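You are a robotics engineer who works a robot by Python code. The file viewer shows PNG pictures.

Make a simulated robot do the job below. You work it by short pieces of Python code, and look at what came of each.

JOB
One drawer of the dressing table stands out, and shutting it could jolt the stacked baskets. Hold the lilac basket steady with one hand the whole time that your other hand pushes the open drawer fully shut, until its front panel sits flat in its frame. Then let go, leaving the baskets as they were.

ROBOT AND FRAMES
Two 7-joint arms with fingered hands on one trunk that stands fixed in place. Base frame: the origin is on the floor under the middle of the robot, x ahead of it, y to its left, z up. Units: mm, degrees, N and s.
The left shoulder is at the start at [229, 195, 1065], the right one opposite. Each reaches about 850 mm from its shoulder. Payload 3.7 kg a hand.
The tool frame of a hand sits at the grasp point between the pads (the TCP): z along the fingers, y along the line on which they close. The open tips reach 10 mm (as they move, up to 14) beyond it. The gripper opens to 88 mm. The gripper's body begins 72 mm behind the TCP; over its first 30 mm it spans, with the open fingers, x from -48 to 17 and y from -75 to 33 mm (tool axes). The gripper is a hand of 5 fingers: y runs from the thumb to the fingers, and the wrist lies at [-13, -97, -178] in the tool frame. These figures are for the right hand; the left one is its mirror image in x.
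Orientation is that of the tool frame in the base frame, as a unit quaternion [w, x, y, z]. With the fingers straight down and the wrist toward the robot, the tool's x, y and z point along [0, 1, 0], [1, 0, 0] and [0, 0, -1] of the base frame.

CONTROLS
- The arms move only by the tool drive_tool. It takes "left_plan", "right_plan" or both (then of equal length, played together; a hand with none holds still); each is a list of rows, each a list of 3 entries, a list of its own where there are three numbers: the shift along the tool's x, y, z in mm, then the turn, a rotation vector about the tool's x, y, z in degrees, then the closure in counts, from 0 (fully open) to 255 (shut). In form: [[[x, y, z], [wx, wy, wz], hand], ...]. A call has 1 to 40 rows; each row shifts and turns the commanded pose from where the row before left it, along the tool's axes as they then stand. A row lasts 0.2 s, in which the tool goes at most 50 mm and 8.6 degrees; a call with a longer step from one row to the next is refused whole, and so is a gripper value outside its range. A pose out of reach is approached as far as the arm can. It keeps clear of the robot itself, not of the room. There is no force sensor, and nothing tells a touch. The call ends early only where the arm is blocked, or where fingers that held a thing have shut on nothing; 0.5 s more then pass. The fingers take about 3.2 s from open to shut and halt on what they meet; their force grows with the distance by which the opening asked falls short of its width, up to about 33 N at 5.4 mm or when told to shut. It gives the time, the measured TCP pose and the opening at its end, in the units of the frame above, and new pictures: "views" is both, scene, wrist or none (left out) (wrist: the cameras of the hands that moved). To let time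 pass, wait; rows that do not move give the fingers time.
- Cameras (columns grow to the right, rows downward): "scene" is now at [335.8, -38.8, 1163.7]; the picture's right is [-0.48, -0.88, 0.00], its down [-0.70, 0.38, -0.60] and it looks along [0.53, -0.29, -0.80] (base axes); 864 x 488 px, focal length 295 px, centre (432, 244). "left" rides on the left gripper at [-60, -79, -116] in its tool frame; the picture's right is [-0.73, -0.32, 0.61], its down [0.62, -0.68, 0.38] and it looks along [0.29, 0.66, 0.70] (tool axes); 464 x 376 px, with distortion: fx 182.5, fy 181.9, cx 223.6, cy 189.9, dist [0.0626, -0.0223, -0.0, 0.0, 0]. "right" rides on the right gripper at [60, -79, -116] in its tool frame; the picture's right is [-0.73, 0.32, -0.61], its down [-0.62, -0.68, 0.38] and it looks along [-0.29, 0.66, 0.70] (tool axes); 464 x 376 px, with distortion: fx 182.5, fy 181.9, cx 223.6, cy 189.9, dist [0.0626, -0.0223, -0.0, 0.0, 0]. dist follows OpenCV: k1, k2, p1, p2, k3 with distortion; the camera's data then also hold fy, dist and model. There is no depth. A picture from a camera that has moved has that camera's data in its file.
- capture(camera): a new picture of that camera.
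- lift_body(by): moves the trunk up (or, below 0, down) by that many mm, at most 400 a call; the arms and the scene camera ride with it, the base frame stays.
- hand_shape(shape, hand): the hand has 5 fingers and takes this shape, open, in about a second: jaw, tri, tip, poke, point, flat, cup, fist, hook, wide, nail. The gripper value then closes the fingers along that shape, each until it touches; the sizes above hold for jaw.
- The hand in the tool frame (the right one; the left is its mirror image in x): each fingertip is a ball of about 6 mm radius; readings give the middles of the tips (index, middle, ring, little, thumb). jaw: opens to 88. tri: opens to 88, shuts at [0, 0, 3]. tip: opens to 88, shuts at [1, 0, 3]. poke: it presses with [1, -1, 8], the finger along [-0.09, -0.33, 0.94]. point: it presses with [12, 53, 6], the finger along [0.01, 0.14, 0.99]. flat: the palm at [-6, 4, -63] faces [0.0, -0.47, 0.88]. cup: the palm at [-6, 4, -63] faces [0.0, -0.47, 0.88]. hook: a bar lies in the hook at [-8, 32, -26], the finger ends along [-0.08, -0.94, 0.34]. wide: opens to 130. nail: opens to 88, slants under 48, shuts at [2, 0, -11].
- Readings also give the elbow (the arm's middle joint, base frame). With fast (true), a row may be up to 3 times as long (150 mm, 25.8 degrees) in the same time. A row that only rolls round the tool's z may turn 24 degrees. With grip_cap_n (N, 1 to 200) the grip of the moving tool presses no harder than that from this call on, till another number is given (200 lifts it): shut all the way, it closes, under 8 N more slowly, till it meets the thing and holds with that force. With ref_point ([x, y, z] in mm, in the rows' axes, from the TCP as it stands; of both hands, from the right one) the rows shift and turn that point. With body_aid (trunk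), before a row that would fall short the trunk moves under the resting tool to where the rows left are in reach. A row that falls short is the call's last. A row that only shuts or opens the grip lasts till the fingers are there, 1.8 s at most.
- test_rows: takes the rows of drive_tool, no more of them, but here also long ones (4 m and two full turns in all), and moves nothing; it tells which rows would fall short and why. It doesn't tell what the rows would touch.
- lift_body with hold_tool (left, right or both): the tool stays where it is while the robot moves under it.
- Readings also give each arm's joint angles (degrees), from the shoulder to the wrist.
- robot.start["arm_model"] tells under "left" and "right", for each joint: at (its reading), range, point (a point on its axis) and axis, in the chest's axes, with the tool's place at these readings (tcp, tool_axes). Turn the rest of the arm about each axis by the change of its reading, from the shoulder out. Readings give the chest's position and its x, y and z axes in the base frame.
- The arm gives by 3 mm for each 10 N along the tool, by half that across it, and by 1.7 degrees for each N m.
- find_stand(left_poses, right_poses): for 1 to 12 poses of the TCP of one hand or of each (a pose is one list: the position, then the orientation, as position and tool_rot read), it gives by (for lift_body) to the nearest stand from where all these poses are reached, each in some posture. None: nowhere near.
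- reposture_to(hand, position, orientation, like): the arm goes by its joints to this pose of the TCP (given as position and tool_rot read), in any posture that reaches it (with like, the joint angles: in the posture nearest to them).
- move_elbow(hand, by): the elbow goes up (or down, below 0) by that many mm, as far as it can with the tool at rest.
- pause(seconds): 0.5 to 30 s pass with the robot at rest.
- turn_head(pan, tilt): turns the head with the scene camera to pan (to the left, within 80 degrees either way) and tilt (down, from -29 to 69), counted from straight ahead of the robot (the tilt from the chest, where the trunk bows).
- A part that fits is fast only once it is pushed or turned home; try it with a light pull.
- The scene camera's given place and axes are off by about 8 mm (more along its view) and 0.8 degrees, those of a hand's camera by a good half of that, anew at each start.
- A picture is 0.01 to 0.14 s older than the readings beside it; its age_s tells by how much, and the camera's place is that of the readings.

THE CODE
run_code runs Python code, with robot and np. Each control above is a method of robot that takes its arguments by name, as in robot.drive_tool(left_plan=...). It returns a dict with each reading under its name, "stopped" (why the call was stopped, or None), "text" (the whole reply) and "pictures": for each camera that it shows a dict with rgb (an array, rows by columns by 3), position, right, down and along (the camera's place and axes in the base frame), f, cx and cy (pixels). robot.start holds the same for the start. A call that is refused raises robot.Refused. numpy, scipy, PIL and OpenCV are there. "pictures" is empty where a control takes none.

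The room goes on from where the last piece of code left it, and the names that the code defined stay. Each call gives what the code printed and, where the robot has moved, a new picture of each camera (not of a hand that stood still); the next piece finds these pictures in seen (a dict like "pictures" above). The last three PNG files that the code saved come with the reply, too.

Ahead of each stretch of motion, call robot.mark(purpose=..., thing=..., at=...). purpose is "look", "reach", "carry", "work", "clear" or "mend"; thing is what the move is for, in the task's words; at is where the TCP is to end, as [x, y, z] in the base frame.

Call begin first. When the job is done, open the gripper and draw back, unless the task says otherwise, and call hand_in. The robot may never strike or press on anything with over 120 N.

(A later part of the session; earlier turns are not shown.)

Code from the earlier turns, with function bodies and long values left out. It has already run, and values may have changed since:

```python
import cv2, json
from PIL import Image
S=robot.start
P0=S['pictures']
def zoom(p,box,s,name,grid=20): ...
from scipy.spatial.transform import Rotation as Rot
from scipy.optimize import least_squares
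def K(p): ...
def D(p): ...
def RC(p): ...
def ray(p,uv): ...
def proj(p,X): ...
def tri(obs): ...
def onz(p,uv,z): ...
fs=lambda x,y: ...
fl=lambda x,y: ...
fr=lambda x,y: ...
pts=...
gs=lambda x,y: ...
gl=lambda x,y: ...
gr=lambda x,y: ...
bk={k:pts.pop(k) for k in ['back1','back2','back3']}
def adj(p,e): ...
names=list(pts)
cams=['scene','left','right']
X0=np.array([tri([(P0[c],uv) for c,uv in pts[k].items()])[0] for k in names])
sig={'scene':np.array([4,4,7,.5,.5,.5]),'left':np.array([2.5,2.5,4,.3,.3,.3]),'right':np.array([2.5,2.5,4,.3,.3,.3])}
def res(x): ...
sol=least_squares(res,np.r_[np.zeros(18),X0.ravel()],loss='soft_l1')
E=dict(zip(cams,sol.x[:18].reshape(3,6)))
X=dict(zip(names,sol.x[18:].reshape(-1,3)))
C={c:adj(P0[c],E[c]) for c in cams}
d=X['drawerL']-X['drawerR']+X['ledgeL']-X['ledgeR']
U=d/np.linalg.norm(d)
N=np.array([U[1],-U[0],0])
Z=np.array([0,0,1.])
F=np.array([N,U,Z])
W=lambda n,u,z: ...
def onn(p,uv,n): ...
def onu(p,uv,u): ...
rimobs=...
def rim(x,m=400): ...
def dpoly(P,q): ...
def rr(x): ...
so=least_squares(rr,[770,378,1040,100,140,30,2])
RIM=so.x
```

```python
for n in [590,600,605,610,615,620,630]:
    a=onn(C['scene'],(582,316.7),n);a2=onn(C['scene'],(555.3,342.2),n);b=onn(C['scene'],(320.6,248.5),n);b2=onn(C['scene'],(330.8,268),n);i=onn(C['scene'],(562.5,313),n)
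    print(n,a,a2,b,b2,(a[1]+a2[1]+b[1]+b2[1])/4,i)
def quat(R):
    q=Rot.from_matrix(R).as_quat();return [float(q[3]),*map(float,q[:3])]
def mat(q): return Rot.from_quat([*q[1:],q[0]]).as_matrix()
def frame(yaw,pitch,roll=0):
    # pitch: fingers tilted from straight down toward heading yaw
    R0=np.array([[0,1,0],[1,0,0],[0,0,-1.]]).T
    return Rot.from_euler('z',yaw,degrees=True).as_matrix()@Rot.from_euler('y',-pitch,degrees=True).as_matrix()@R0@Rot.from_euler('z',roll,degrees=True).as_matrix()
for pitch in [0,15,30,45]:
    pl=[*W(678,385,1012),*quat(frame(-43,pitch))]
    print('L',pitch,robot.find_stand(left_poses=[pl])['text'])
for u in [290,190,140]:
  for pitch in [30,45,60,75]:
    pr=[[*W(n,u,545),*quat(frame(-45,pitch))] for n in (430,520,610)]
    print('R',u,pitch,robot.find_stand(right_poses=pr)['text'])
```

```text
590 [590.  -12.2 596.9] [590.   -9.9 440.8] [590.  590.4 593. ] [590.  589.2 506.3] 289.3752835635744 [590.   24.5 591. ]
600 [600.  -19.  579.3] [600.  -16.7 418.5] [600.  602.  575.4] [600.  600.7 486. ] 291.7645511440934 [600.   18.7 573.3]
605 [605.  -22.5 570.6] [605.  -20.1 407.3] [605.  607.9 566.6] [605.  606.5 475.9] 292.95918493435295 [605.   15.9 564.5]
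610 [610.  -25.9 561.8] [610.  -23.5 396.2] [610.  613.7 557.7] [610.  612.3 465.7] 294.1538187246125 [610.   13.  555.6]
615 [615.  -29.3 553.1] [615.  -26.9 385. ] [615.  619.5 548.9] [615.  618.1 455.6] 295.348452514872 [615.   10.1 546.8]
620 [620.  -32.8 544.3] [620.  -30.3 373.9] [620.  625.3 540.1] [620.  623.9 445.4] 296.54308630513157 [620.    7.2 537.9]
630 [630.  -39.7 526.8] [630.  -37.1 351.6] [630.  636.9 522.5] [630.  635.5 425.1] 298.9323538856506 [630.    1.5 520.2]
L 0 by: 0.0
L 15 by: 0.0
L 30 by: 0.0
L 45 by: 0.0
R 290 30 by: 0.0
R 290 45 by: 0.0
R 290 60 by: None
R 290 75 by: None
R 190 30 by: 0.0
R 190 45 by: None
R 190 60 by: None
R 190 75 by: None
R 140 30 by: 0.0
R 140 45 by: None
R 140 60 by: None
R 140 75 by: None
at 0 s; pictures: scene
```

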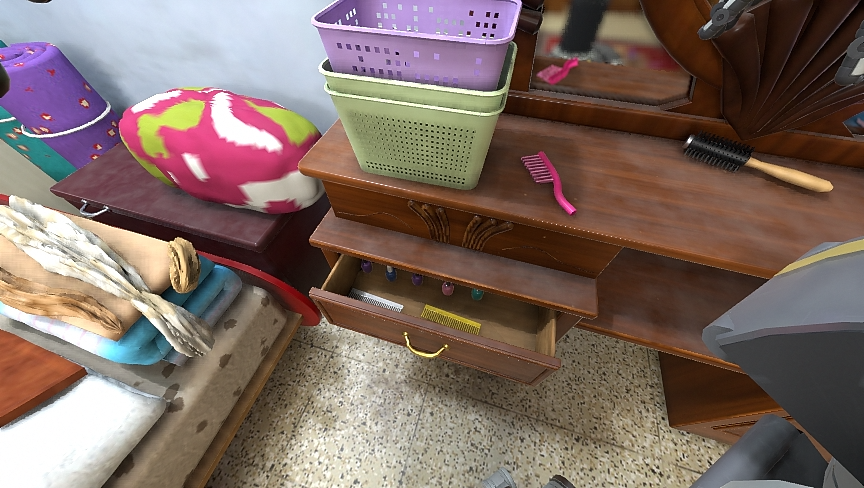

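```python
from scipy.spatial.transform import Slerp
from scipy.special import comb
def rows(p0,R0,poses):
    out=[]
    for p,R,g in poses:
        out.append([list(map(float,R0.T@(p-p0))),list(map(float,Rot.from_matrix(R0.T@R).as_rotvec(degrees=True))),int(round(g))]);p0,R0=p,R
    return out
def path(ctrl,Ra,Rb,ga,gb,m,rend=1.0):
    ctrl=np.array(ctrl,float);k=len(ctrl)-1;t=np.linspace(0,1,400)
    B=sum(comb(k,i)*(t**i*(1-t)**(k-i))[:,None]*ctrl[i] for i in range(k+1))
    L=np.r_[0,np.cumsum(np.linalg.norm(np.diff(B,axis=0),axis=1))];L/=L[-1]
    sl=Slerp([0,1],Rot.from_matrix([Ra,Rb]));o=[]
    for i in range(1,m+1):
        a=i/m;a=a*a*(3-2*a)
        o.append((np.array([np.interp(a,L,B[:,j]) for j in range(3)]),sl(min(1,a/rend)).as_matrix(),ga+(gb-ga)*a))
    return o
pL,RL=np.array(S['left_position']),mat(S['left_tool_rot'])
pR,RR=np.array(S['right_position']),mat(S['right_tool_rot'])
print(F@pL,F@pR, onz(C['scene'],(500,470),50))
for pitch in [5,15]:
    Rg=frame(-43,pitch);g=W(680.5,385,1013)
    P=path([pL,W(660,385,1140),g-Rg[:,2]*60],RL,Rg,0,100,14,.9)+[(g,Rg,100)]
    t=robot.test_rows(left_plan=rows(pL,RL,P));print('L',pitch,t['text'])
print(t.keys())
for u in [170,290]:
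  for yaw in [-45,-30]:
    for pitch in [20,30,40]:
        Rg=frame(yaw,pitch)
        P=path([pR,W(400,u-60,850),W(415,u,535)],RR,Rg,0,255,20,.9)+[(W(n,u,535),Rg,255) for n in range(440,601,20)]
        t=robot.test_rows(right_plan=rows(pR,RR,P));print('R',u,yaw,pitch,t['text'])
```

```text
[ 339.4  374.8 1138.1] [ 597.7   28.9 1075.2] [ 234.  -217.6   50. ]
L 5 every row is in reach
left fingertips at the last pose, as now bent (base frame): [[786.0, -247.0, 1015.0], [796.0, -237.0, 1015.0], [806.0, -227.0, 1017.0], [812.0, -215.0, 1033.0], [717.0, -176.0, 1008.0]]
L 15 every row is in reach
left fingertips at the last pose, as now bent (base frame): [[785.0, -246.0, 1024.0], [796.0, -237.0, 1023.0], [805.0, -226.0, 1026.0], [809.0, -212.0, 1041.0], [719.0, -177.0, 999.0]]
dict_keys(['stopped', 'text', 'every row is in reach', 'left fingertips at the last pose, as now bent (base frame)', 'pictures'])
R 170 -45 20 right hand would fall short: row 4, 5, 6, 7, 8, 9, 10, 11, 12, 13, 14, 15, 16, 17, 18, 19 (row 4: joint 4 at its end (1 is at the shoulder); short by 16.0 mm and 1.0 degrees; another posture of the arm reaches the last pose; with body_aid the robot looks for a place from which the rows are in reach)
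right fingertips at the last pose, as now bent (base frame): [[581.0, -333.0, 550.0], [572.0, -344.0, 550.0], [562.0, -353.0, 552.0], [547.0, -357.0, 567.0], [512.0, -271.0, 517.0]]
R 170 -45 30 right hand would fall short: row 4, 5, 6, 7, 8, 9, 10, 11, 12, 13, 14, 15, 16, 17, 18, 19, 20 (row 4: joint 4 at its end (1 is at the shoulder); short by 18.0 mm and 2.0 degrees; another posture of the arm reaches the last pose; with body_aid the robot looks for a place from which the rows are in reach)
right fingertips at the last pose, as now bent (base frame): [[579.0, -331.0, 558.0], [570.0, -342.0, 557.0], [559.0, -351.0, 560.0], [543.0, -353.0, 573.0], [515.0, -274.0, 509.0]]
R 170 -45 40 right hand would fall short: row 4, 5, 6, 7, 8, 9, 10, 11, 12, 13, 14, 15, 16, 17, 18, 19, 20 (row 4: joint 4 at its end (1 is at the shoulder); short by 20.0 mm and 2.0 degrees; another posture of the arm reaches the last pose; with body_aid the robot looks for a place from which the rows are in reach)
right fingertips at the last pose, as now bent (base frame): [[576.0, -328.0, 565.0], [567.0, -339.0, 565.0], [556.0, -347.0, 567.0], [538.0, -348.0, 578.0], [519.0, -278.0, 502.0]]
R 170 -30 20 right hand would fall short: row 4, 5, 6, 7, 8, 9, 10, 11, 12, 13, 14, 15, 16, 17, 18, 19 (row 4: joint 4 at its end (1 is at the shoulder); short by 15.0 mm and 1.0 degrees; another posture of the arm reaches the last pose; with body_aid the robot looks for a place from which the rows are in reach)
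right fingertips at the last pose, as now bent (base frame): [[588.0, -323.0, 550.0], [582.0, -336.0, 549.0], [574.0, -348.0, 552.0], [561.0, -355.0, 567.0], [505.0, -281.0, 517.0]]
R 170 -30 30 right hand would fall short: row 4, 5, 6, 7, 8, 9, 10, 11, 12, 13, 14, 15, 16, 17, 18, 19 (row 4: joint 4 at its end (1 is at the shoulder); short by 17.0 mm and 1.0 degrees; another posture of the arm reaches the last pose; with body_aid the robot looks for a place from which the rows are in reach)
right fingertips at the last pose, as now bent (base frame): [[585.0, -322.0, 557.0], [579.0, -334.0, 557.0], [571.0, -346.0, 560.0], [556.0, -352.0, 573.0], [508.0, -283.0, 509.0]]
R 170 -30 40 right hand would fall short: row 4, 5, 6, 7, 8, 9, 10, 11, 12, 13, 14, 15, 16, 17, 18, 19 (row 4: joint 4 at its end (1 is at the shoulder); short by 19.0 mm and 2.0 degrees; another posture of the arm reaches the last pose; with body_aid the robot looks for a place from which the rows are in reach)
right fingertips at the last pose, as now bent (base frame): [[581.0, -319.0, 565.0], [575.0, -332.0, 565.0], [567.0, -343.0, 567.0], [550.0, -348.0, 578.0], [512.0, -285.0, 502.0]]
R 290 -45 20 right hand would fall short: row 4, 5, 6, 7, 8, 9, 10, 11, 12, 13, 14, 15, 16, 17, 18, 19, 20 (row 4: joint 4 at its end (1 is at the shoulder); short by 17.0 mm and 1.0 degrees; another posture of the arm reaches the last pose; with body_aid the robot looks for a place from which the rows are in reach)
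right fingertips at the last pose, as now bent (base frame): [[666.0, -249.0, 550.0], [657.0, -260.0, 549.0], [647.0, -269.0, 552.0], [632.0, -273.0, 566.0], [597.0, -186.0, 517.0]]
R 290 -45 30 right hand would fall short: row 4, 5, 6, 7, 8, 9, 10, 11, 12, 13, 14, 15, 16, 17, 18, 19, 20 (row 4: joint 4 at its end (1 is at the shoulder); short by 20.0 mm and 2.0 degrees; another posture of the arm reaches the last pose; with body_aid the robot looks for a place from which the rows are in reach)
right fingertips at the last pose, as now bent (base frame): [[664.0, -246.0, 558.0], [655.0, -257.0, 557.0], [644.0, -266.0, 560.0], [628.0, -268.0, 573.0], [599.0, -189.0, 509.0]]
R 290 -45 40 right hand would fall short: row 4, 5, 6, 7, 8, 9, 10, 11, 12, 13, 14, 15, 16, 17, 18, 19, 20 (row 4: joint 4 at its end (1 is at the shoulder); short by 22.0 mm and 2.0 degrees; another posture of the arm reaches the last pose; with body_aid the robot looks for a place from which the rows are in reach)
right fingertips at the last pose, as now bent (base frame): [[661.0, -243.0, 565.0], [652.0, -254.0, 565.0], [641.0, -263.0, 567.0], [623.0, -264.0, 578.0], [603.0, -193.0, 502.0]]
R 290 -30 20 right hand would fall short: row 4, 5, 6, 7, 8, 9, 10, 11, 12, 13, 14, 15, 16, 17, 18, 19, 20 (row 4: joint 4 at its end (1 is at the shoulder); short by 16.0 mm and 1.0 degrees; another posture of the arm reaches the last pose; with body_aid the robot looks for a place from which the rows are in reach)
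right fingertips at the last pose, as now bent (base frame): [[673.0, -239.0, 550.0], [667.0, -251.0, 549.0], [659.0, -263.0, 552.0], [646.0, -271.0, 567.0], [589.0, -196.0, 517.0]]
R 290 -30 30 right hand would fall short: row 4, 5, 6, 7, 8, 9, 10, 11, 12, 13, 14, 15, 16, 17, 18, 19, 20 (row 4: joint 4 at its end (1 is at the shoulder); short by 18.0 mm and 1.0 degrees; another posture of the arm reaches the last pose; with body_aid the robot looks for a place from which the rows are in reach)
right fingertips at the last pose, as now bent (base frame): [[670.0, -237.0, 558.0], [664.0, -250.0, 557.0], [656.0, -261.0, 560.0], [641.0, -267.0, 573.0], [593.0, -198.0, 509.0]]
R 290 -30 40 right hand would fall short: row 4, 5, 6, 7, 8, 9, 10, 11, 12, 13, 14, 15, 16, 17, 18, 19, 20 (row 4: joint 4 at its end (1 is at the shoulder); short by 20.0 mm and 2.0 degrees; another posture of the arm reaches the last pose; with body_aid the robot looks for a place from which the rows are in reach)
right fingertips at the last pose, as now bent (base frame): [[666.0, -234.0, 565.0], [660.0, -247.0, 565.0], [651.0, -258.0, 567.0], [634.0, -264.0, 578.0], [597.0, -201.0, 502.0]]
at 0 s; pictures: scene
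```

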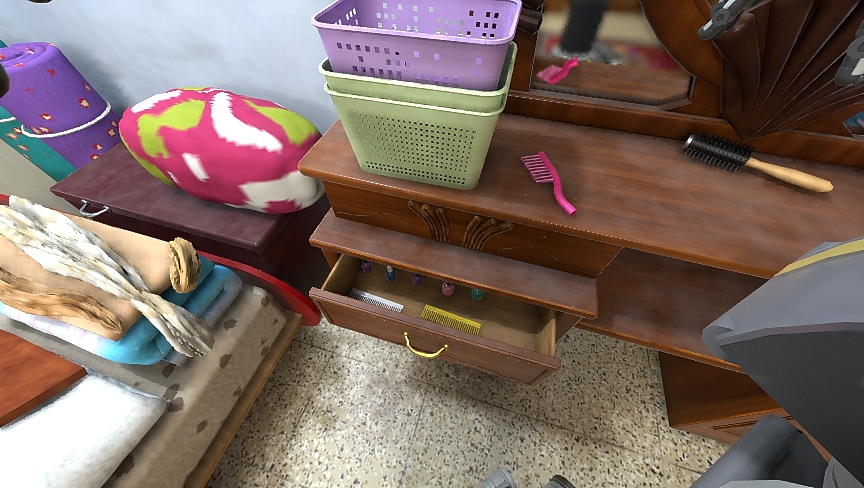

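```python
AM=S['arm_model'];CP=np.array(S['chest position']);CA=np.array(S['chest axes']).T
def fk(h,q,CP=CP,CA=CA):
    m=AM[h];R=np.eye(3);t=np.zeros(3);J=[]
    for i in range(7):
        p=np.array(m['point'][i]);J.append(CP+CA@(R@p+t))
        Ri=Rot.from_rotvec(np.array(m['axis'][i])*np.radians(q[i]-m['at'][i])).as_matrix()
        t=t+R@(p-Ri@p);R=R@Ri
    return CP+CA@(R@np.array(m['tcp'])+t),CA@R@np.array(m['tool_axes']).T,np.array(J)
def ik(h,p,R,q0,w=.02):
    lo,hi=np.array(AM[h]['range']).T;q0=np.clip(q0,lo+.01,hi-.01)
    def f(q):
        a,b,_=fk(h,q);return np.r_[a-p,3*Rot.from_matrix(R.T@b).as_rotvec(degrees=True),w*(q-q0)]
    s=least_squares(f,q0,bounds=(lo,hi),max_nfev=40);return s.x,np.linalg.norm(s.fun[:6])
print(fk('right',S['right_joint angles']))
rng=np.random.default_rng(0);lo,hi=np.array(AM['right']['range']).T
for i in range(16):
    q,e=ik('right',W(420,180,535),frame(-45,30),rng.uniform(lo,hi))
    if e<2: print(q,fk('right',q)[2][3])
def short(t): return t['text'].split('\n')[0]
Rg=frame(-45,30);u=180
for nm,c in {'front':[W(600,330,1000),W(400,380,720)],'front2':[W(600,250,900),W(400,330,720)],'side':[W(560,-150,900),W(400,-120,620)],'mid':[W(640,60,800),W(400,130,720)]}.items():
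    P=path([pR,*c,W(415,u,535)],RR,Rg,0,255,20,1.0)+[(W(n,u,535),Rg,255) for n in range(440,601,20)]
    print(nm,short(robot.test_rows(right_plan=rows(pR,RR,P))))
    q=np.array(S['right_joint angles'])
    for i,(p,R,g) in enumerate(P):
        q,e=ik('right',p,R,q,.05)
        if i%3==0: print('  ',F@p,q,round(e,1),fk('right',q)[2][3])
```

```text
(array([ 442.9, -401. , 1074.9]), array([[-0.,  1., -0.],
       [ 1.,  0., -0.],
       [-0., -0., -1.]]), array([[ 229.1, -124.7, 1065.1],
       [ 229.1, -194.7, 1065.1],
       [ 165.6, -260.3, 1105.4],
       [  40.3, -427. , 1213.6],
       [ 139.3, -438.7, 1238.7],
       [ 346.1, -413.5, 1252.8],
       [ 379.2, -413.5, 1208.9]]))
[ 42.4  30.3 -85.1 101.7 134.8 115.  -55.3] [ 256.8 -336.9  764. ]
[  -4.7  -17.3   -8.8  101.7 -106.1  -45.4  107.8] [ 38.3 -91.2 811. ]
[ 22.8  24.8 -59.6 101.7 -63.4 -99.1 112.8] [ 163.9 -310.5  758.5]
[  -5.3  -23.    -3.9  101.7 -112.9  -39.6  110.9] [ 42.9 -62.8 821. ]
front right hand would fall short: row 5, 6, 7, 8, 9, 10, 11, 12, 13, 14, 15, 16, 17, 18, 19, 20, 21, 22, 23, 24, 25, 26, 27, 28, 29 (row 5: joint 4 at its end (1 is at the shoulder); short by 8.0 mm and 1.0 degrees; another posture of the arm reaches the last pose; with body_aid the robot looks for a place from which the rows are in reach)
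   [ 597.7   34.1 1073.9] [  94.3  138.7  -35.9  133.3  -57.5   56.3 -170.5] 0.0 [  43.3 -427.6 1216.4]
   [ 593.9  102.2 1050.9] [  78.6  139.5  -25.5  141.   -70.1   42.8 -146.3] 0.0 [  89.2 -420.9 1267.4]
   [566.6 211.  982. ] [  38.3  146.6    4.2  144.  -101.1   38.7  -88.3] 24.1 [ 255.7 -376.1 1344.5]
   [506.  289.9 855.7] [ -33.   147.    55.8  144.  -131.3  103.2  -45.3] 18.5 [ 510.9 -355.1 1146.2]
   [444.2 289.5 707.2] [ -66.   147.    53.8  138.9 -162.9  112.6  -37.1] 43.7 [ 509.1 -355.6  979. ]
   [416.4 231.9 592.3] [ -66.   147.    36.9  132.8 -164.    96.9  -19. ] 99.4 [ 504.3 -360.8  973.7]
   [414.7 183.9 538.7] [ -66.   147.    28.4  129.3 -164.    89.5   -9.6] 124.0 [ 501.8 -364.   971.9]
   [460. 180. 535.] [ -66.   147.    27.3  125.1 -164.    90.3   -9.3] 104.5 [ 501.4 -364.4  971.7]
   [520. 180. 535.] [ -66.   147.    26.5  118.9 -164.    90.5  -10. ] 78.9 [ 501.2 -364.7  971.5]
   [580. 180. 535.] [ -66.   147.    25.7  111.7 -164.    88.9  -10.9] 57.1 [ 500.9 -365.   971.4]
front2 right hand would fall short: row 5, 6, 7, 8, 9, 10, 11, 12, 13, 14, 15, 16, 17, 18, 19, 20, 21, 22, 23, 24, 25, 26, 27, 28, 29 (row 5: joint 4 at its end (1 is at the shoulder); short by 30.0 mm and 2.0 degrees; another posture of the arm reaches the last pose; with body_aid the robot looks for a place from which the rows are in reach)
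   [ 597.7   32.7 1072.2] [  94.6  138.8  -36.5  133.5  -57.6   56.2 -170.7] 0.0 [  42.2 -427.4 1215.4]
   [ 594.1   82.5 1030.1] [  83.6  138.9  -33.5  143.2  -73.9   42.1 -148.1] 0.0 [  73.8 -425.8 1249.9]
   [569.3 164.2 946.2] [  44.4  131.2   -7.4  144.  -102.3   43.8 -102.7] 44.1 [ 233.3 -447.7 1283.4]
   [513.4 235.6 830.9] [ -31.9  147.    45.8  144.  -131.7  100.5  -41.4] 46.2 [ 508.9 -357.9 1147.3]
   [448.8 255.4 701.4] [ -66.   147.    48.3  140.6 -164.   115.   -32.5] 35.2 [ 507.6 -357.1  977.1]
   [416.9 219.5 592.8] [ -66.   147.    35.5  133.5 -164.    97.8  -17.6] 97.3 [ 503.9 -361.3  973.4]
   [414.7 183.1 538.8] [ -66.   147.    28.4  129.4 -164.    89.5   -9.5] 123.8 [ 501.8 -364.   971.9]
   [460. 180. 535.] [ -66.   147.    27.3  125.1 -164.    90.3   -9.3] 104.5 [ 501.4 -364.4  971.7]
   [520. 180. 535.] [ -66.   147.    26.5  118.9 -164.    90.5  -10. ] 78.9 [ 501.2 -364.7  971.5]
   [580. 180. 535.] [ -66.   147.    25.7  111.7 -164.    88.9  -10.9] 57.1 [ 500.9 -365.   971.4]
side right hand would fall short: row 5, 6, 7, 8, 9, 10, 11, 12, 13, 14, 15, 16, 17, 18, 19, 20, 21, 22, 23, 24, 25, 26, 27, 28, 29 (row 5: joint 4, 7 at its end (1 is at the shoulder); short by 8.0 mm and 1.0 degrees; another posture of the arm reaches the last pose; with body_aid the robot looks for a place from which the rows are in reach)
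   [ 596.8   25.1 1071.5] [  96.4  139.1  -37.9  133.3  -57.5   57.2 -172. ] 0.0 [  36.7 -426.6 1209.5]
   [ 582.6  -19.3 1018.6] [ 113.3  143.7  -56.   141.   -69.1   56.8 -172. ] 0.0 [ -12.4 -411.6 1144.1]
   [542.8 -71.6 907.4] [ 170.   147.   -87.4  144.   -93.6   97.9 -172. ] 40.6 [  34.2 -401.1  888.9]
   [482.5 -72.8 761.4] [ 100.5  147.  -133.9  137.6 -117.4  -16.5 -172. ] 54.7 [ -18.4 -394.1 1168.2]
   [432.5   2.8 632.5] [ 129.1  147.  -147.   142.4 -164.    27.6 -128.2] 115.7 [ -40.3 -389.6 1032.6]
   [414.8 108.7 561. ] [ 140.4  147.  -147.   142.4 -144.7   37.  -139.1] 216.2 [ -28.9 -389.6  980.8]
   [414.8 174.9 536.5] [ 146.4  147.  -147.   142.7 -138.9   41.8 -140.4] 269.1 [ -18.5 -389.6  954. ]
   [460. 180. 535.] [ 152.3  147.  -147.   138.7 -137.5   42.6 -143.1] 260.7 [  -5.8 -389.6  929.2]
   [520. 180. 535.] [ 159.9  147.  -147.   132.6 -135.3   43.3 -147.9] 247.1 [  14.2 -389.6  899.3]
   [580. 180. 535.] [ 168.1  147.  -147.   125.4 -132.3   44.  -154.2] 236.3 [  39.8 -389.6  870.6]
mid right hand would fall short: row 5, 6, 7, 8, 9, 10, 11, 12, 13, 14, 15, 16, 17, 18, 19, 20 (row 5: joint 4 at its end (1 is at the shoulder); short by 19.0 mm and 2.0 degrees; another posture of the arm reaches the last pose; with body_aid the robot looks for a place from which the rows are in reach)
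   [ 598.3   29.4 1070.9] [  95.2  138.9  -37.3  133.4  -57.7   56.3 -171.4] 0.0 [  40.2 -427.  1213.4]
   [ 602.7   37.  1012.9] [  92.9  140.8  -46.9  142.   -73.    42.4 -159.9] 0.0 [  40.3 -422.1 1221. ]
   [587.3  56.8 908.3] [  87.7  130.9  -64.2  144.  -102.8   31.3 -138. ] 42.3 [  85.8 -463.8 1201.8]
   [531.3  89.7 793.4] [ 152.6  147.  -147.   144.  -161.    30.  -139.8] 80.5 [  -5.2 -389.6  928.2]
   [460.3 128.4 688.5] [ 146.7  147.  -147.   144.  -144.7   32.6 -145.8] 136.4 [ -17.9 -389.6  952.7]
   [419.1 162.  595.1] [ 145.7  147.  -147.   144.  -139.5   38.7 -143.4] 221.0 [ -19.9 -389.6  957.2]
   [414.7 178.8 539.2] [ 146.6  147.  -147.   143.2 -139.1   42.1 -140.1] 269.5 [ -18.1 -389.6  953.2]
   [460. 180. 535.] [ 152.3  147.  -147.   138.7 -137.5   42.6 -143.1] 260.7 [  -5.8 -389.6  929.2]
   [520. 180. 535.] [ 159.9  147.  -147.   132.6 -135.3   43.3 -147.9] 247.1 [  14.2 -389.6  899.3]
   [580. 180. 535.] [ 168.1  147.  -147.   125.4 -132.3   44.  -154.2] 236.3 [  39.8 -389.6  870.6]
at 0 s; pictures: scene
```

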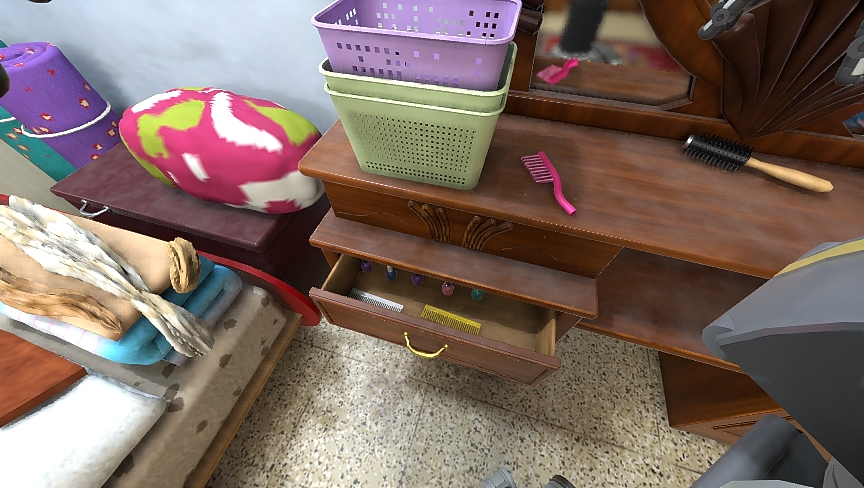

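```python
import time
def rodr(a,t):
    Kx=np.array([[0,-a[2],a[1]],[a[2],0,-a[0]],[-a[1],a[0],0]]);return np.eye(3)+np.sin(t)[:,None,None]*Kx+(1-np.cos(t))[:,None,None]*(Kx@Kx)
def fkb(h,Q):
    Q=np.atleast_2d(Q);m=AM[h];R=np.tile(np.eye(3),(len(Q),1,1));t=np.zeros((len(Q),3));J=[]
    for i in range(7):
        p=np.array(m['point'][i]);J.append(CP+(R@p+t)@CA.T);a=np.array(m['axis'][i]);a/=np.linalg.norm(a)
        Ri=rodr(a,np.radians(Q[:,i]-m['at'][i]));t=t+np.einsum('nij,nj->ni',R,p-Ri@p);R=R@Ri
    return CP+(R@np.array(m['tcp'])+t)@CA.T,CA@R@np.array(m['tool_axes']).T,np.stack(J,1)
print('right pedestal foot',F@onz(C['scene'],(670,427),0),F@onz(C['scene'],(659,353),0),'bed',F@onz(C['scene'],(301,315),350),F@onz(C['scene'],(205,488),350))
print('shelf',*tri([(C['scene'],(690,148)),(C['right'],(277,288))]),F@tri([(C['scene'],(687,146)),(C['right'],(277,288))])[0])
print('back of top',F@onz(C['scene'],(600,128),776))
BOX=np.array([[[472,28,430],[600,552,600]],[[443,235,505],[475,345,532]],[[585,-32,0],[950,612,635]],[[660,-1300,630],[950,632,782]],[[620,-500,400],[950,0,520]],[[585,-1300,0],[950,-400,635]],[[880,-1300,780],[990,632,2000]],[[668,230,775],[878,535,1036]],[[680,-400,775],[880,180,830]]],float)
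HP=np.array([[x,y,z] for x in(-42,14) for y,z in((-50,2),(50,2),(55,-30),(20,-75),(-70,-100))]+[[60,-79,-116],[-13,-60,-130]],float)
HR=np.array([8]*10+[30,42.])
def body(h,Q):
    p,R,J=fkb(h,Q);H=HP*([-1,1,1] if h=='left' else 1)
    pts_=[p[:,None]+np.einsum('nij,kj->nki',R,H)]
    pts_.append(np.stack([J[:,3]+(J[:,5]-J[:,3])*a for a in(0,.25,.5,.75,1)]+[J[:,4]],1))
    return np.concatenate(pts_,1),np.r_[HR,[55]*6]
def clear(h,Q,B=BOX):
    P,rad=body(h,Q);P=P@F.T
    d=np.maximum(B[:,0]-P[:,:,None],P[:,:,None]-B[:,1]);d=np.linalg.norm(np.maximum(d,0),axis=-1)+np.minimum(d.max(-1),0)
    return (d.min(-1)-rad)
q0=np.array(S['right_joint angles'])
ax=np.array([0,.6,.8])
def pushR(el,yaw,roll):
    # hand axis 'el' degrees below level, heading yaw, rolled about it (0 = palm down, + = thumb up)
    return frame(yaw,53.13-el)@Rot.from_rotvec(ax*np.radians(roll)).as_matrix()
t0=time.time()
for roll in [-90,-45,0,45,90,135,180]:
    Rg=pushR(35,-35,roll);got=[]
    for i in range(10):
        q,e=ik('right',W(425,170,535),Rg,np.r_[20,25,-40,90,rng.uniform(lo[4:],hi[4:])])
        if e<2 and all(np.abs(q-g).max()>60 for g in got):
            got.append(q);Q=q0+(q-q0)*np.linspace(0,1,40)[:,None];p,R,J=fkb('right',Q)
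            print(roll,q,'clear',clear('right',Q).min().round(),'len',np.linalg.norm(np.diff(p,axis=0),axis=1).sum().round(),'rot',np.degrees((Rot.from_matrix(R[:-1]).inv()*Rot.from_matrix(R[1:])).magnitude().sum()).round())
print(time.time()-t0)
```

```text
right pedestal foot [ 604.5 -530.1    0. ] [ 861.9 -532.6    0. ] bed [495.  682.2 350. ] [ 90.9 663.3 350. ]
shelf [ 569.1 -797.1  785.8] [array([-2.2, -3. ]), array([-1.1,  2.7])] [ 975.2 -161.7  781.4]
back of top [997.9  15.2 776. ]
-90 [  65.5   30.5 -110.9  106.3  -19.4 -111.4   47. ] clear -75.0 len 904.0 rot 298.0
-90 [  13.6   19.5  -44.5  106.3  119.2   76.7 -172. ] clear -48.0 len 906.0 rot 309.0
-90 [ -4.9 -23.   -3.9 106.3 -85.7 -28.6  -9.6] clear -48.0 len 893.0 rot 299.0
-90 [ -3.9 -15.4  -9.9 106.4  98.6  36.8 172. ] clear -42.0 len 894.0 rot 573.0
-45 [ 14.8  25.4 -47.  110.8 -57.  -80.3  54. ] clear -56.0 len 872.0 rot 337.0
-45 [  -1.2    2.1  -21.1  110.8  109.8   53.3 -140.4] clear -25.0 len 939.0 rot 330.0
-45 [  92.7   14.3 -147.   110.7 -164.   113.4  -52.2] clear -53.0 len 651.0 rot 148.0
0 [ 13.7  30.  -48.2 112.4 -56.  -81.2 102.4] clear -50.0 len 870.0 rot 379.0
0 [ 14.3  30.4 -49.1 112.5 124.4  81.8 -77.2] clear -31.0 len 928.0 rot 356.0
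45 [  2.   20.7 -33.7 110.2 -64.6 -67.1 144. ] clear -51.0 len 867.0 rot 421.0
45 [ -2.7  12.7 -25.2 110.2 111.2  58.1 -40.4] clear -34.0 len 907.0 rot 389.0
90 [  -3.8    8.5  -23.2  105.4  -74.1  -53.9 -172. ] clear -67.0 len 815.0 rot 168.0
90 [ -3.8   8.4 -23.1 105.4 105.9  53.9   7.9] clear -47.0 len 881.0 rot 425.0
135 [ -7.4 -16.5  -4.  101.   86.3  29.6  52. ] clear -63.0 len 923.0 rot 467.0
135 [  -1.2    6.9  -25.7  100.9  -76.3  -55.5 -124.6] clear -68.0 len 832.0 rot 191.0
180 [ 14.7  21.1 -49.9  99.3 -61.9 -77.9 -72.7] clear -69.0 len 853.0 rot 218.0
180 [ -5.7 -23.   -1.2  99.4  80.1  26.1  97.2] clear -56.0 len 923.0 rot 505.0
180 [  72.3   22.2 -128.    99.4   -6.7 -112.3  -25.6] clear -80.0 len 894.0 rot 227.0
2.5258901119232178
at 0 s; pictures: none, as the robot has not moved
```

```python
def trace(h,P,q,step=4):
    Q=[]
    for i,(p,R,g) in enumerate(P):
        q,e=ik(h,p,R,q,.05);Q.append(q)
        if step and (i%step==0 or i==len(P)-1): print('  ',F@p,q,round(e,1),'elbow',fk(h,q)[2][3])
    return np.array(Q)
qL0=np.array(S['left_joint angles']);qR0=q0
for u in [390]:
  for yaw in [-45]:
    for pitch in [0,15,30]:
        Rg=frame(yaw,pitch)
        P=path([pL,W(420,u,900),W(420,u,545)],RL,Rg,0,255,20,.9)+[(W(n,u,545),Rg,255) for n in range(440,601,20)]
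        print('L',u,yaw,pitch,short(robot.test_rows(left_plan=rows(pL,RL,P))))
        trace('left',P,qL0)
for pitch in [5,15]:
    Rg=frame(-43,pitch);g=W(682,345,1013)
    P=path([pR,W(640,200,1110),g-Rg[:,2]*60],RR,Rg,0,100,14,.9)+[(g,Rg,100)]
    print('R',pitch,short(robot.test_rows(right_plan=rows(pR,RR,P))));trace('right',P,qR0)
```

```text
L 390 -45 0 left hand would fall short: row 2, 3, 4, 5, 6, 7, 8, 9, 10, 11, 12, 13, 14, 15, 16, 17, 18, 19, 20 (row 2: the arm would meet the robot's body; short by 6.0 mm and 1.0 degrees; another posture of the arm reaches the last pose; with body_aid the robot looks for a place from which the rows are in reach)
   [ 340.7  375.1 1134. ] [ 154.    25.6  -61.5  126.2   96.3 -114.8   99.3] 0.0 elbow [ 501.9  315.6 1216.2]
   [ 365.9  379.8 1048.1] [ 143.3   27.2  -68.4  134.3   83.  -106.6   95.9] 0.0 elbow [ 523.4  322.7 1159.3]
   [397.2 385.7 889.6] [125.1  30.9 -87.2 138.2  52.8 -89.7  85.2] 0.0 elbow [ 529.8  340.7 1053.5]
   [415.  389.1 714.3] [ 108.4   32.5 -104.5  124.6   26.5  -64.6   72.3] 0.0 elbow [506.5 349.6 960.6]
   [419.8 390.  581.5] [  97.2   28.5 -111.   104.5   14.6  -44.3   66.8] 0.0 elbow [487.5 329.6 901. ]
   [440. 390. 545.] [  94.2   23.7 -111.    94.5   13.5  -39.5   66.8] 0.0 elbow [486.9 303.6 882. ]
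   [520. 390. 545.] [  97.8   11.5 -111.8   77.9   25.   -33.7   62. ] 0.0 elbow [511.3 234.6 890.4]
   [600. 390. 545.] [ 100.1   -3.4 -115.9   54.    45.4  -24.4   49.1] 0.1 elbow [516.5 148.7 900.9]
L 390 -45 15 left hand would fall short: row 2, 3, 4, 5, 6, 7, 8, 9, 10, 11, 12, 13, 14, 15, 16, 17, 18, 19, 20 (row 2: the arm would meet the robot's body; short by 8.0 mm and 1.0 degrees; another posture of the arm reaches the last pose; with body_aid the robot looks for a place from which the rows are in reach)
   [ 340.7  375.1 1134. ] [ 154.    25.7  -61.5  126.3   96.2 -114.8   99.4] 0.0 elbow [ 501.8  315.7 1216.2]
   [ 365.9  379.8 1048.1] [ 143.4   27.7  -68.5  136.2   80.9 -106.2   97.2] 0.0 elbow [ 522.2  325.3 1159.5]
   [397.2 385.7 889.6] [124.4  32.6 -89.8 142.4  43.1 -88.9  89.2] 0.0 elbow [ 525.2  349.5 1048.7]
   [415.  389.1 714.3] [ 105.5   36.1 -108.5  128.     6.1  -60.9   81.8] 0.0 elbow [490.2 368.6 948.9]
   [419.8 390.  581.5] [  91.2   33.1 -111.1  105.6  -16.1  -39.2   85.4] 0.0 elbow [459.3 353.5 881.6]
   [440. 390. 545.] [  87.6   28.3 -109.7   95.3  -19.3  -34.9   88. ] 0.0 elbow [457.6 327.9 860.4]
   [520. 390. 545.] [  91.5   16.6 -109.6   80.9  -11.4  -29.9   87.1] 0.0 elbow [487.4 263.2 864.2]
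   [600. 390. 545.] [  94.1    3.1 -111.    60.5   -3.6  -21.2   86.4] 0.0 elbow [501.7 185.2 872. ]
L 390 -45 30 left hand would fall short: row 2, 3, 4, 5, 6, 7, 8, 9, 10, 11, 12, 13, 14, 15, 16, 17, 18, 19, 20 (row 2: the arm would meet the robot's body; short by 8.0 mm and 1.0 degrees; another posture of the arm reaches the last pose; with body_aid the robot looks for a place from which the rows are in reach)
   [ 340.7  375.1 1134. ] [ 154.    25.7  -61.5  126.4   96.2 -114.8   99.4] 0.0 elbow [ 501.7  315.8 1216.2]
   [ 365.9  379.8 1048.1] [ 143.5   28.1  -68.8  138.    78.7 -106.    98.7] 0.0 elbow [ 521.1  327.5 1159.6]
   [397.2 385.7 889.6] [122.   33.1 -90.8 144.   34.6 -89.2  90.7] 8.2 elbow [ 522.9  352.  1035.8]
   [415.  389.1 714.3] [ 100.6   39.1 -111.   128.4  -15.8  -58.7   91.4] 0.0 elbow [470.1 383.3 929.9]
   [419.8 390.  581.5] [  85.    35.  -111.3  101.8  -50.8  -39.4  110.2] 0.0 elbow [434.2 363.4 861.7]
   [440. 390. 545.] [  82.1   29.6 -110.1   91.1  -56.3  -36.8  116.7] 0.0 elbow [434.3 335.3 841.4]
   [520. 390. 545.] [  84.7   18.7 -107.8   77.9  -51.7  -31.5  117.7] 0.0 elbow [460.7 274.8 837.6]
   [600. 390. 545.] [  85.7    6.  -104.6   58.8  -54.5  -23.3  124. ] 0.0 elbow [472.7 201.3 836.3]
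R 5 every row is in reach
   [ 598.8   33.4 1076.1] [  93.9  138.7  -35.5  132.9  -57.3   56.7 -170.3] 0.0 elbow [  44.  -427.3 1217.7]
   [ 620.5  120.8 1088.9] [  67.2  144.7  -15.4  132.5  -64.    44.5 -139.7] 0.0 elbow [ 122.7 -393.6 1311.6]
   [ 653.7  253.4 1088.8] [ 32.8 147.   16.6 120.  -79.9  58.3 -94.9] 0.0 elbow [ 281.6 -368.8 1345.5]
   [ 675.6  340.3 1073.9] [  7.9 147.   39.5 105.1 -88.5  75.8 -82.3] 0.0 elbow [ 393.  -359.9 1304.9]
   [ 682.  345. 1013.] [  1.7 146.5  38.  108.3 -95.4  72.4 -75. ] 0.0 elbow [ 417.1 -363.1 1284.1]
R 15 every row is in reach
   [ 598.8   33.4 1076.1] [  94.1  138.8  -35.6  133.   -57.3   56.5 -170.3] 0.0 elbow [  43.5 -427.1 1217.4]
   [ 619.6  120.3 1088.7] [  68.8  145.7  -16.6  135.   -68.1   41.6 -136.6] 0.0 elbow [ 113.9 -389.2 1311.2]
   [ 648.6  252.8 1088. ] [ 33.9 147.   17.7 126.2 -91.2  59.7 -84.2] 0.0 elbow [ 276.2 -368.3 1346.7]
   [ 665.6  339.9 1072.2] [  7.1 147.   42.  112.7 -99.9  80.7 -72.1] 0.0 elbow [ 395.8 -359.1 1303.5]
   [ 682.  345. 1013.] [  -0.1  146.4   40.   113.8 -107.3   78.3  -66. ] 0.0 elbow [ 423.7 -362.5 1278.7]
at 0 s; pictures: scene
```

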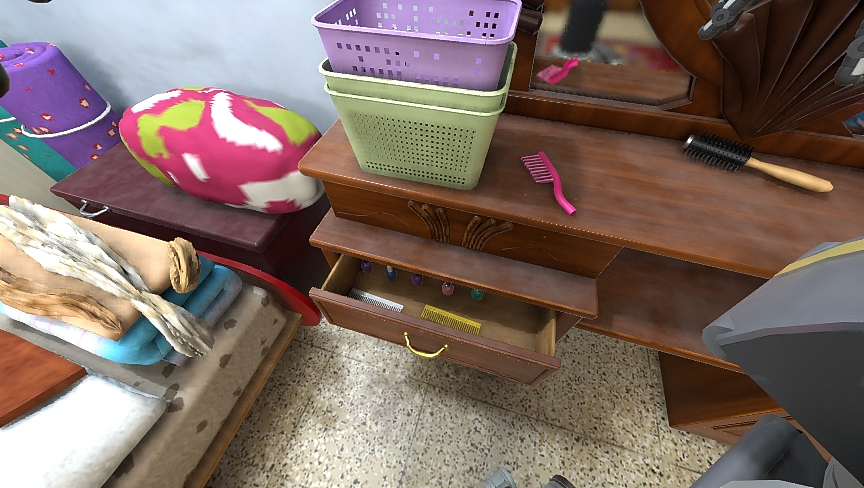

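```python
BOX=np.array([[[472,28,430],[600,552,600]],[[443,235,505],[475,345,532]],[[585,-32,0],[1000,612,635]],[[660,-1300,630],[1000,632,782]],[[585,-1300,0],[1000,-500,635]],[[970,-1300,780],[1100,632,2000]],[[668,230,775],[878,535,1036]],[[-500,650,0],[560,1500,560]]],float)
for pitch in [20,28]:
  for nm,c in {'a':[W(450,470,1100),W(420,430,800)],'b':[W(430,440,1100),W(420,420,800)],'c':[W(480,500,1120),W(420,440,800)]}.items():
    Rg=frame(-45,pitch);u=400
    P=path([pL,*c,W(415,u,545)],RL,Rg,0,255,22,1.0)+[(W(n,u,545),Rg,255) for n in range(440,601,20)]
    print('L',pitch,nm,short(robot.test_rows(left_plan=rows(pL,RL,P))))
    Q=trace('left',P[:22],qL0,0);print(clear('left',Q,BOX).min(1))
```

```text
L 20 a every row is in reach
[289.6 280.7 266.6 248.6 229.4 212.6 201.7 194.1 190.2 187.8 186.6 183.6
 175.6 136.1  98.8  64.4  33.5   7.4  -0.2   0.7   1.2   1.3]
L 20 b every row is in reach
[289.4 280.2 266.  249.  231.9 218.  208.2 201.7 197.6 194.5 192.4 187.3
 172.4 133.4  96.7  62.8  32.3   6.8  -0.1   0.7   1.2   1.3]
L 20 c every row is in reach
[289.7 281.  266.8 247.7 225.5 204.5 189.8 181.7 178.4 177.2 177.6 178.4
 173.7 141.  102.6  67.3  35.7   8.7  -0.4   0.6   1.2   1.3]
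L 28 a every row is in reach
[289.6 280.8 266.8 248.8 229.6 212.9 202.  195.3 190.8 188.3 187.2 185.4
 175.  140.5 103.6  69.7  39.6  13.9   2.2   3.1   3.7   3.9]
L 28 b every row is in reach
[289.5 280.3 266.2 249.1 232.2 218.2 209.2 202.9 198.2 195.  193.  189.
 173.7 137.8 101.5  68.2  38.4  13.2   2.3   3.1   3.7   3.9]
L 28 c every row is in reach
[289.7 281.  266.9 247.9 225.8 204.8 190.  182.8 179.  177.7 178.2 180.
 175.1 142.5 107.5  72.6  41.6  15.1   2.    3.1   3.7   3.9]
at 0 s; pictures: scene
```

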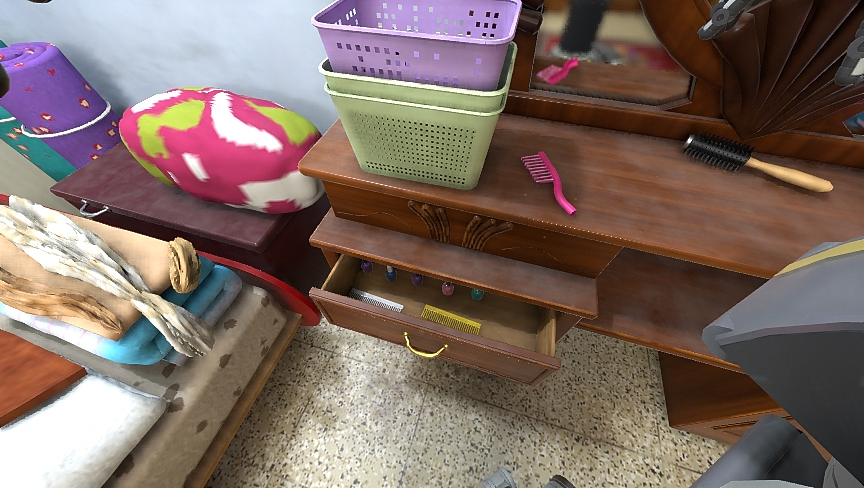

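```python
RgL=frame(-45,32);uL=395;zL=505
RgR=frame(-43,6);gR=W(682.0,345,1012)
aR=gR-RgR[:,2]*55
PL=path([pL,W(430,440,1100),W(420,415,780),W(425,uL,zL)],RL,RgL,255,255,24,1.0)
PR=path([pR,W(640,200,1100),aR+[0,0,20],aR],RR,RgR,0,120,18,.9);PR+=[PR[-1]]*6
ext=[(W(n,uL,zL),RgL,255) for n in range(440,621,20)]
print(robot.test_rows(left_plan=rows(pL,RL,PL+ext),right_plan=rows(pR,RR,PR+[(aR-(aR-gR)/2,RgR,120)]+[(gR,RgR,120)]*9))['text'])
Q=trace('left',PL+ext,qL0);Q=trace('right',PR[:18],qR0,0);print(clear('right',Q,BOX).min(1))
print(max(np.linalg.norm(r_[0]) for r_ in rows(pL,RL,PL)))
```

```text
every row is in reach
left fingertips at the last pose, as now bent (base frame): [[744.0, -195.0, 529.0], [754.0, -186.0, 529.0], [763.0, -175.0, 532.0], [765.0, -158.0, 544.0], [687.0, -131.0, 478.0]]
right fingertips at the last pose, as now bent (base frame): [[765.0, -268.0, 1015.0], [757.0, -279.0, 1014.0], [747.0, -289.0, 1017.0], [735.0, -296.0, 1033.0], [690.0, -204.0, 1006.0]]
   [ 341.9  376.7 1136.9] [ 154.1   25.7  -61.4  125.7   96.1 -114.9   98.8] 0.0 elbow [ 501.3  315.8 1217. ]
   [ 381.5  403.2 1086.8] [ 146.1   28.5  -66.8  128.9   81.7 -107.3   92. ] 0.0 elbow [ 515.3  329.9 1173.2]
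   [409.9 416.5 956. ] [130.   34.  -81.3 139.3  51.8 -92.9  89.5] 0.0 elbow [ 521.1  357.1 1081.8]
   [420.4 413.6 793.8] [ 109.4   38.9 -101.5  136.1    8.5  -72.7   87.9] 0.0 elbow [490.9 381.4 972.6]
   [423.3 404.7 640.6] [  91.    37.6 -109.4  114.5  -28.4  -49.7   97.6] 0.0 elbow [448.6 376.  889.5]
   [424.5 397.1 533.3] [  79.1   31.1 -108.8   89.9  -61.1  -37.8  120.2] 0.0 elbow [420.4 342.9 834.2]
   [440. 395. 505.] [  77.6   26.1 -109.2   79.6  -70.8  -36.2  130.3] 0.0 elbow [421.5 316.3 820.1]
   [520. 395. 505.] [  80.    14.8 -107.1   65.5  -69.8  -30.5  134.5] 0.0 elbow [444.4 252.7 816. ]
   [600. 395. 505.] [  82.4   -0.5 -109.1   41.9  -79.5  -25.2  153. ] 0.1 elbow [456.3 164.  822. ]
   [620. 395. 505.] [  82.9   -6.5 -113.1   31.6  -85.1  -24.8  164.5] 0.1 elbow [453.5 130.1 826.2]
[155.8 148.2 136.6 121.7 104.5  86.1  68.3  54.   46.2  45.9  45.9  45.1
  43.5  41.1  37.8  33.5  28.7  26. ]
41.24008780725899
at 0 s; pictures: scene
```

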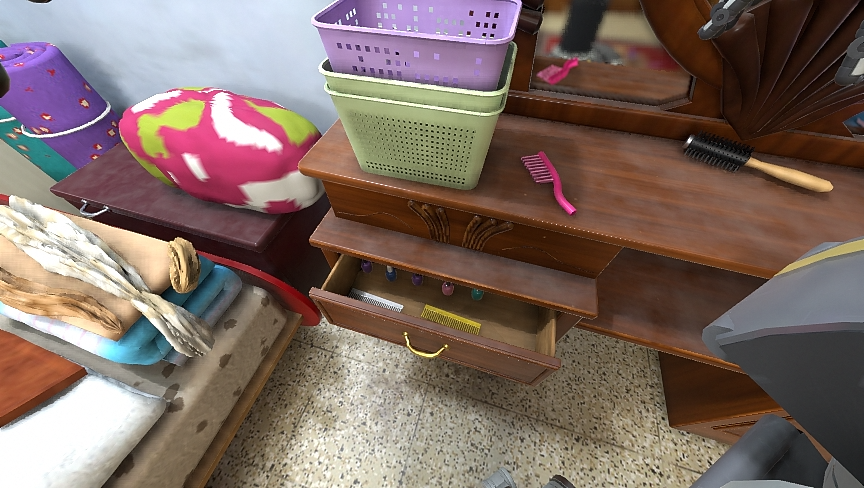

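```python
uL=390;zL=508
robot.mark(purpose='reach',thing='open drawer',at=W(425,uL,zL).tolist())
o=robot.hand_shape(shape='fist',hand='left');print(o['text'])
def cur(o,h): return np.array(o[h+'_position']),mat(o[h+'_tool_rot'])
PL=path([pL,W(430,440,1100),W(420,415,780),W(425,uL,zL)],RL,RgL,255,255,24,1.0)
t=robot.test_rows(left_plan=rows(pL,RL,PL),right_plan=rows(pR,RR,PR));print(t['text'])
if t['text'].startswith('every row'):
    robot.mark(purpose='reach',thing='lilac basket (right hand) and open drawer (left hand)',at=aR.tolist())
    o=robot.drive_tool(left_plan=rows(pL,RL,PL),right_plan=rows(pR,RR,PR));print(o['text'])
    cmdL=PL[-1];cmdR=PR[-1]
    print(F@cur(o,'left')[0],F@cur(o,'right')[0],F@aR)
```

```text
t: 1.6
left_position: [504.9, 25.3, 1138.1]
left_tool_rot: [0.0, 0.706, 0.708, 0.001]
left_finger_gap: 0.0
left_shape: fist
left_fingertips: [[-3.4, -5.0, -44.7], [8.1, -6.4, -43.8], [20.4, -8.9, -49.9], [31.9, -8.9, -51.0], [-17.9, 16.7, -16.3]]
left_joint angles: [154.3, 25.6, -61.2, 125.6, 96.7, -115.2, 99.2]
left_elbow: [499.1, 313.2, 1218.9]
right_position: [443.1, -402.1, 1075.2]
right_tool_rot: [-0.001, 0.707, 0.707, 0.0]
right_finger_gap: 87.8
right_shape: jaw
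right_fingertips: [[5.4, 49.1, 1.5], [-8.9, 50.0, 2.8], [-23.1, 50.5, -0.5], [-36.1, 47.9, -16.2], [0.0, -50.2, 0.8]]
right_joint angles: [95.2, 138.9, -36.5, 133.0, -56.9, 57.2, -171.8]
right_elbow: [42.8, -428.6, 1214.6]
trunk travel left (down, up): [-94.0, 322.0]
chest position: [213.3, 0.3, 1077.4]
chest axes: [[0.7921, 0.0, -0.6103], [0.0, 1.0, 0.0], [0.6103, 0.0, 0.7921]]
head pan, tilt: [-28.8, 52.8]
every row is in reach
left fingertips at the last pose, as now bent (base frame): [[553.0, -9.0, 544.0], [561.0, 0.0, 542.0], [567.0, 12.0, 545.0], [574.0, 21.0, 547.0], [567.0, -43.0, 531.0]]
right fingertips at the last pose, as now bent (base frame): [[761.0, -264.0, 1070.0], [752.0, -275.0, 1069.0], [743.0, -285.0, 1072.0], [731.0, -292.0, 1088.0], [686.0, -200.0, 1060.0]]
t: 6.9
left_position: [575.1, -26.6, 509.2]
left_tool_rot: [0.256, 0.889, 0.366, 0.104]
left_finger_gap: 0.0
left_shape: fist
left_fingertips: [[-4.1, -3.5, -49.3], [8.3, -6.1, -47.3], [21.2, -8.5, -52.5], [31.0, -8.8, -56.3], [-16.8, 14.6, -16.0]]
left_joint angles: [77.5, 27.9, -110.5, 82.8, -70.2, -37.8, 128.9]
left_elbow: [417.4, 322.3, 822.0]
right_position: [721.9, -234.3, 1066.3]
right_tool_rot: [0.05, 0.915, 0.4, 0.021]
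right_finger_gap: 46.3
right_shape: jaw
right_fingertips: [[4.1, 28.7, 3.9], [-9.4, 29.9, 3.7], [-23.0, 30.3, 0.2], [-36.1, 31.5, -9.4], [0.0, -30.3, 1.9]]
right_joint angles: [-1.3, 141.3, 51.7, 105.6, -96.9, 85.0, -81.2]
right_elbow: [413.9, -383.9, 1266.2]
left joints allow a turn about the tool's z of: [100.0, -210.0]
right joints allow a turn about the tool's z of: [40.0, -70.0]
trunk travel left (down, up): [-94.0, 322.0]
chest position: [213.1, 0.3, 1077.6]
chest axes: [[0.7926, 0.0, -0.6098], [0.0, 1.0, 0.0], [0.6098, 0.0, 0.7926]]
head pan, tilt: [-28.8, 52.8]
[425.5 387.8 509.2] [ 676.2  344.6 1066.3] [ 676.3  344.8 1066.7]
at 7 s; pictures: scene, right, left
```

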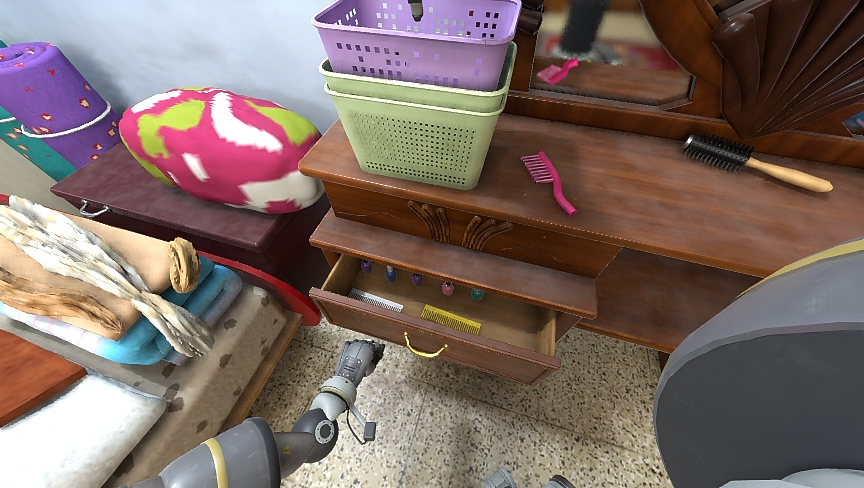

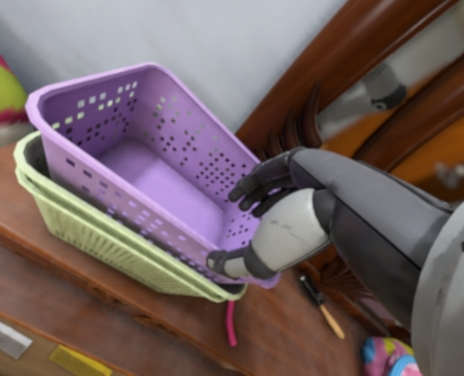

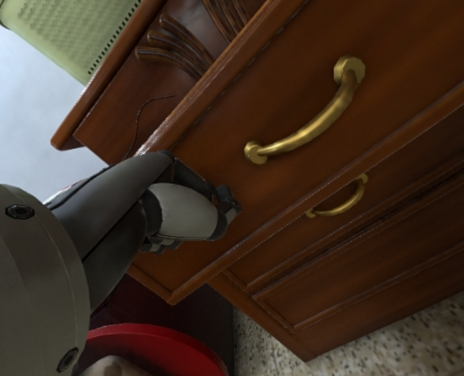

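```python
P1=dict(seen);C1={c:adj(P1[c],E[c]) for c in cams}
def overlay(p,lines,dots,name,s=3,box=None):
    im=cv2.resize(p['rgb'],None,fx=s,fy=s,interpolation=cv2.INTER_CUBIC).copy()
    for L in lines: cv2.polylines(im,[np.round((proj(p,L)+.5)*s).astype(np.int32)],False,(255,0,0),1)
    for d in dots: cv2.circle(im,tuple(int(v) for v in np.round((proj(p,d)[0]+.5)*s)),3,(0,255,0),-1)
    if box: im=im[box[1]*s:box[3]*s,box[0]*s:box[2]*s]
    Image.fromarray(im).save(name)
def tips(o,h):
    p,R=cur(o,h);return p+np.array(o[h+'_fingertips'])@R.T
def dense(L): return np.concatenate([np.linspace(a,b,10) for a,b in zip(L[:-1],L[1:])])
holes=[X[k] for k in X if 'hole' in k]
overlay(C1['right'],[dense(rim(RIM))],holes+list(tips(o,'right')),'a.png',4,(0,40,320,340))
overlay(C1['scene'],[rim(RIM)],list(tips(o,'right')),'b.png',5,(300,0,540,120))
b=dict(P1['left']);b['rgb']=(255*(b['rgb']/255.)**.6).astype(np.uint8)
zoom(b,(140,30,464,376),4,'c.png')
print(proj(C1['left'],[X['handleL'],X['handleR']]))
```

```text
[[253.5 158.7]
 [343.8  80.7]]
at 7 s; pictures: a.png, b.png, c.png
```

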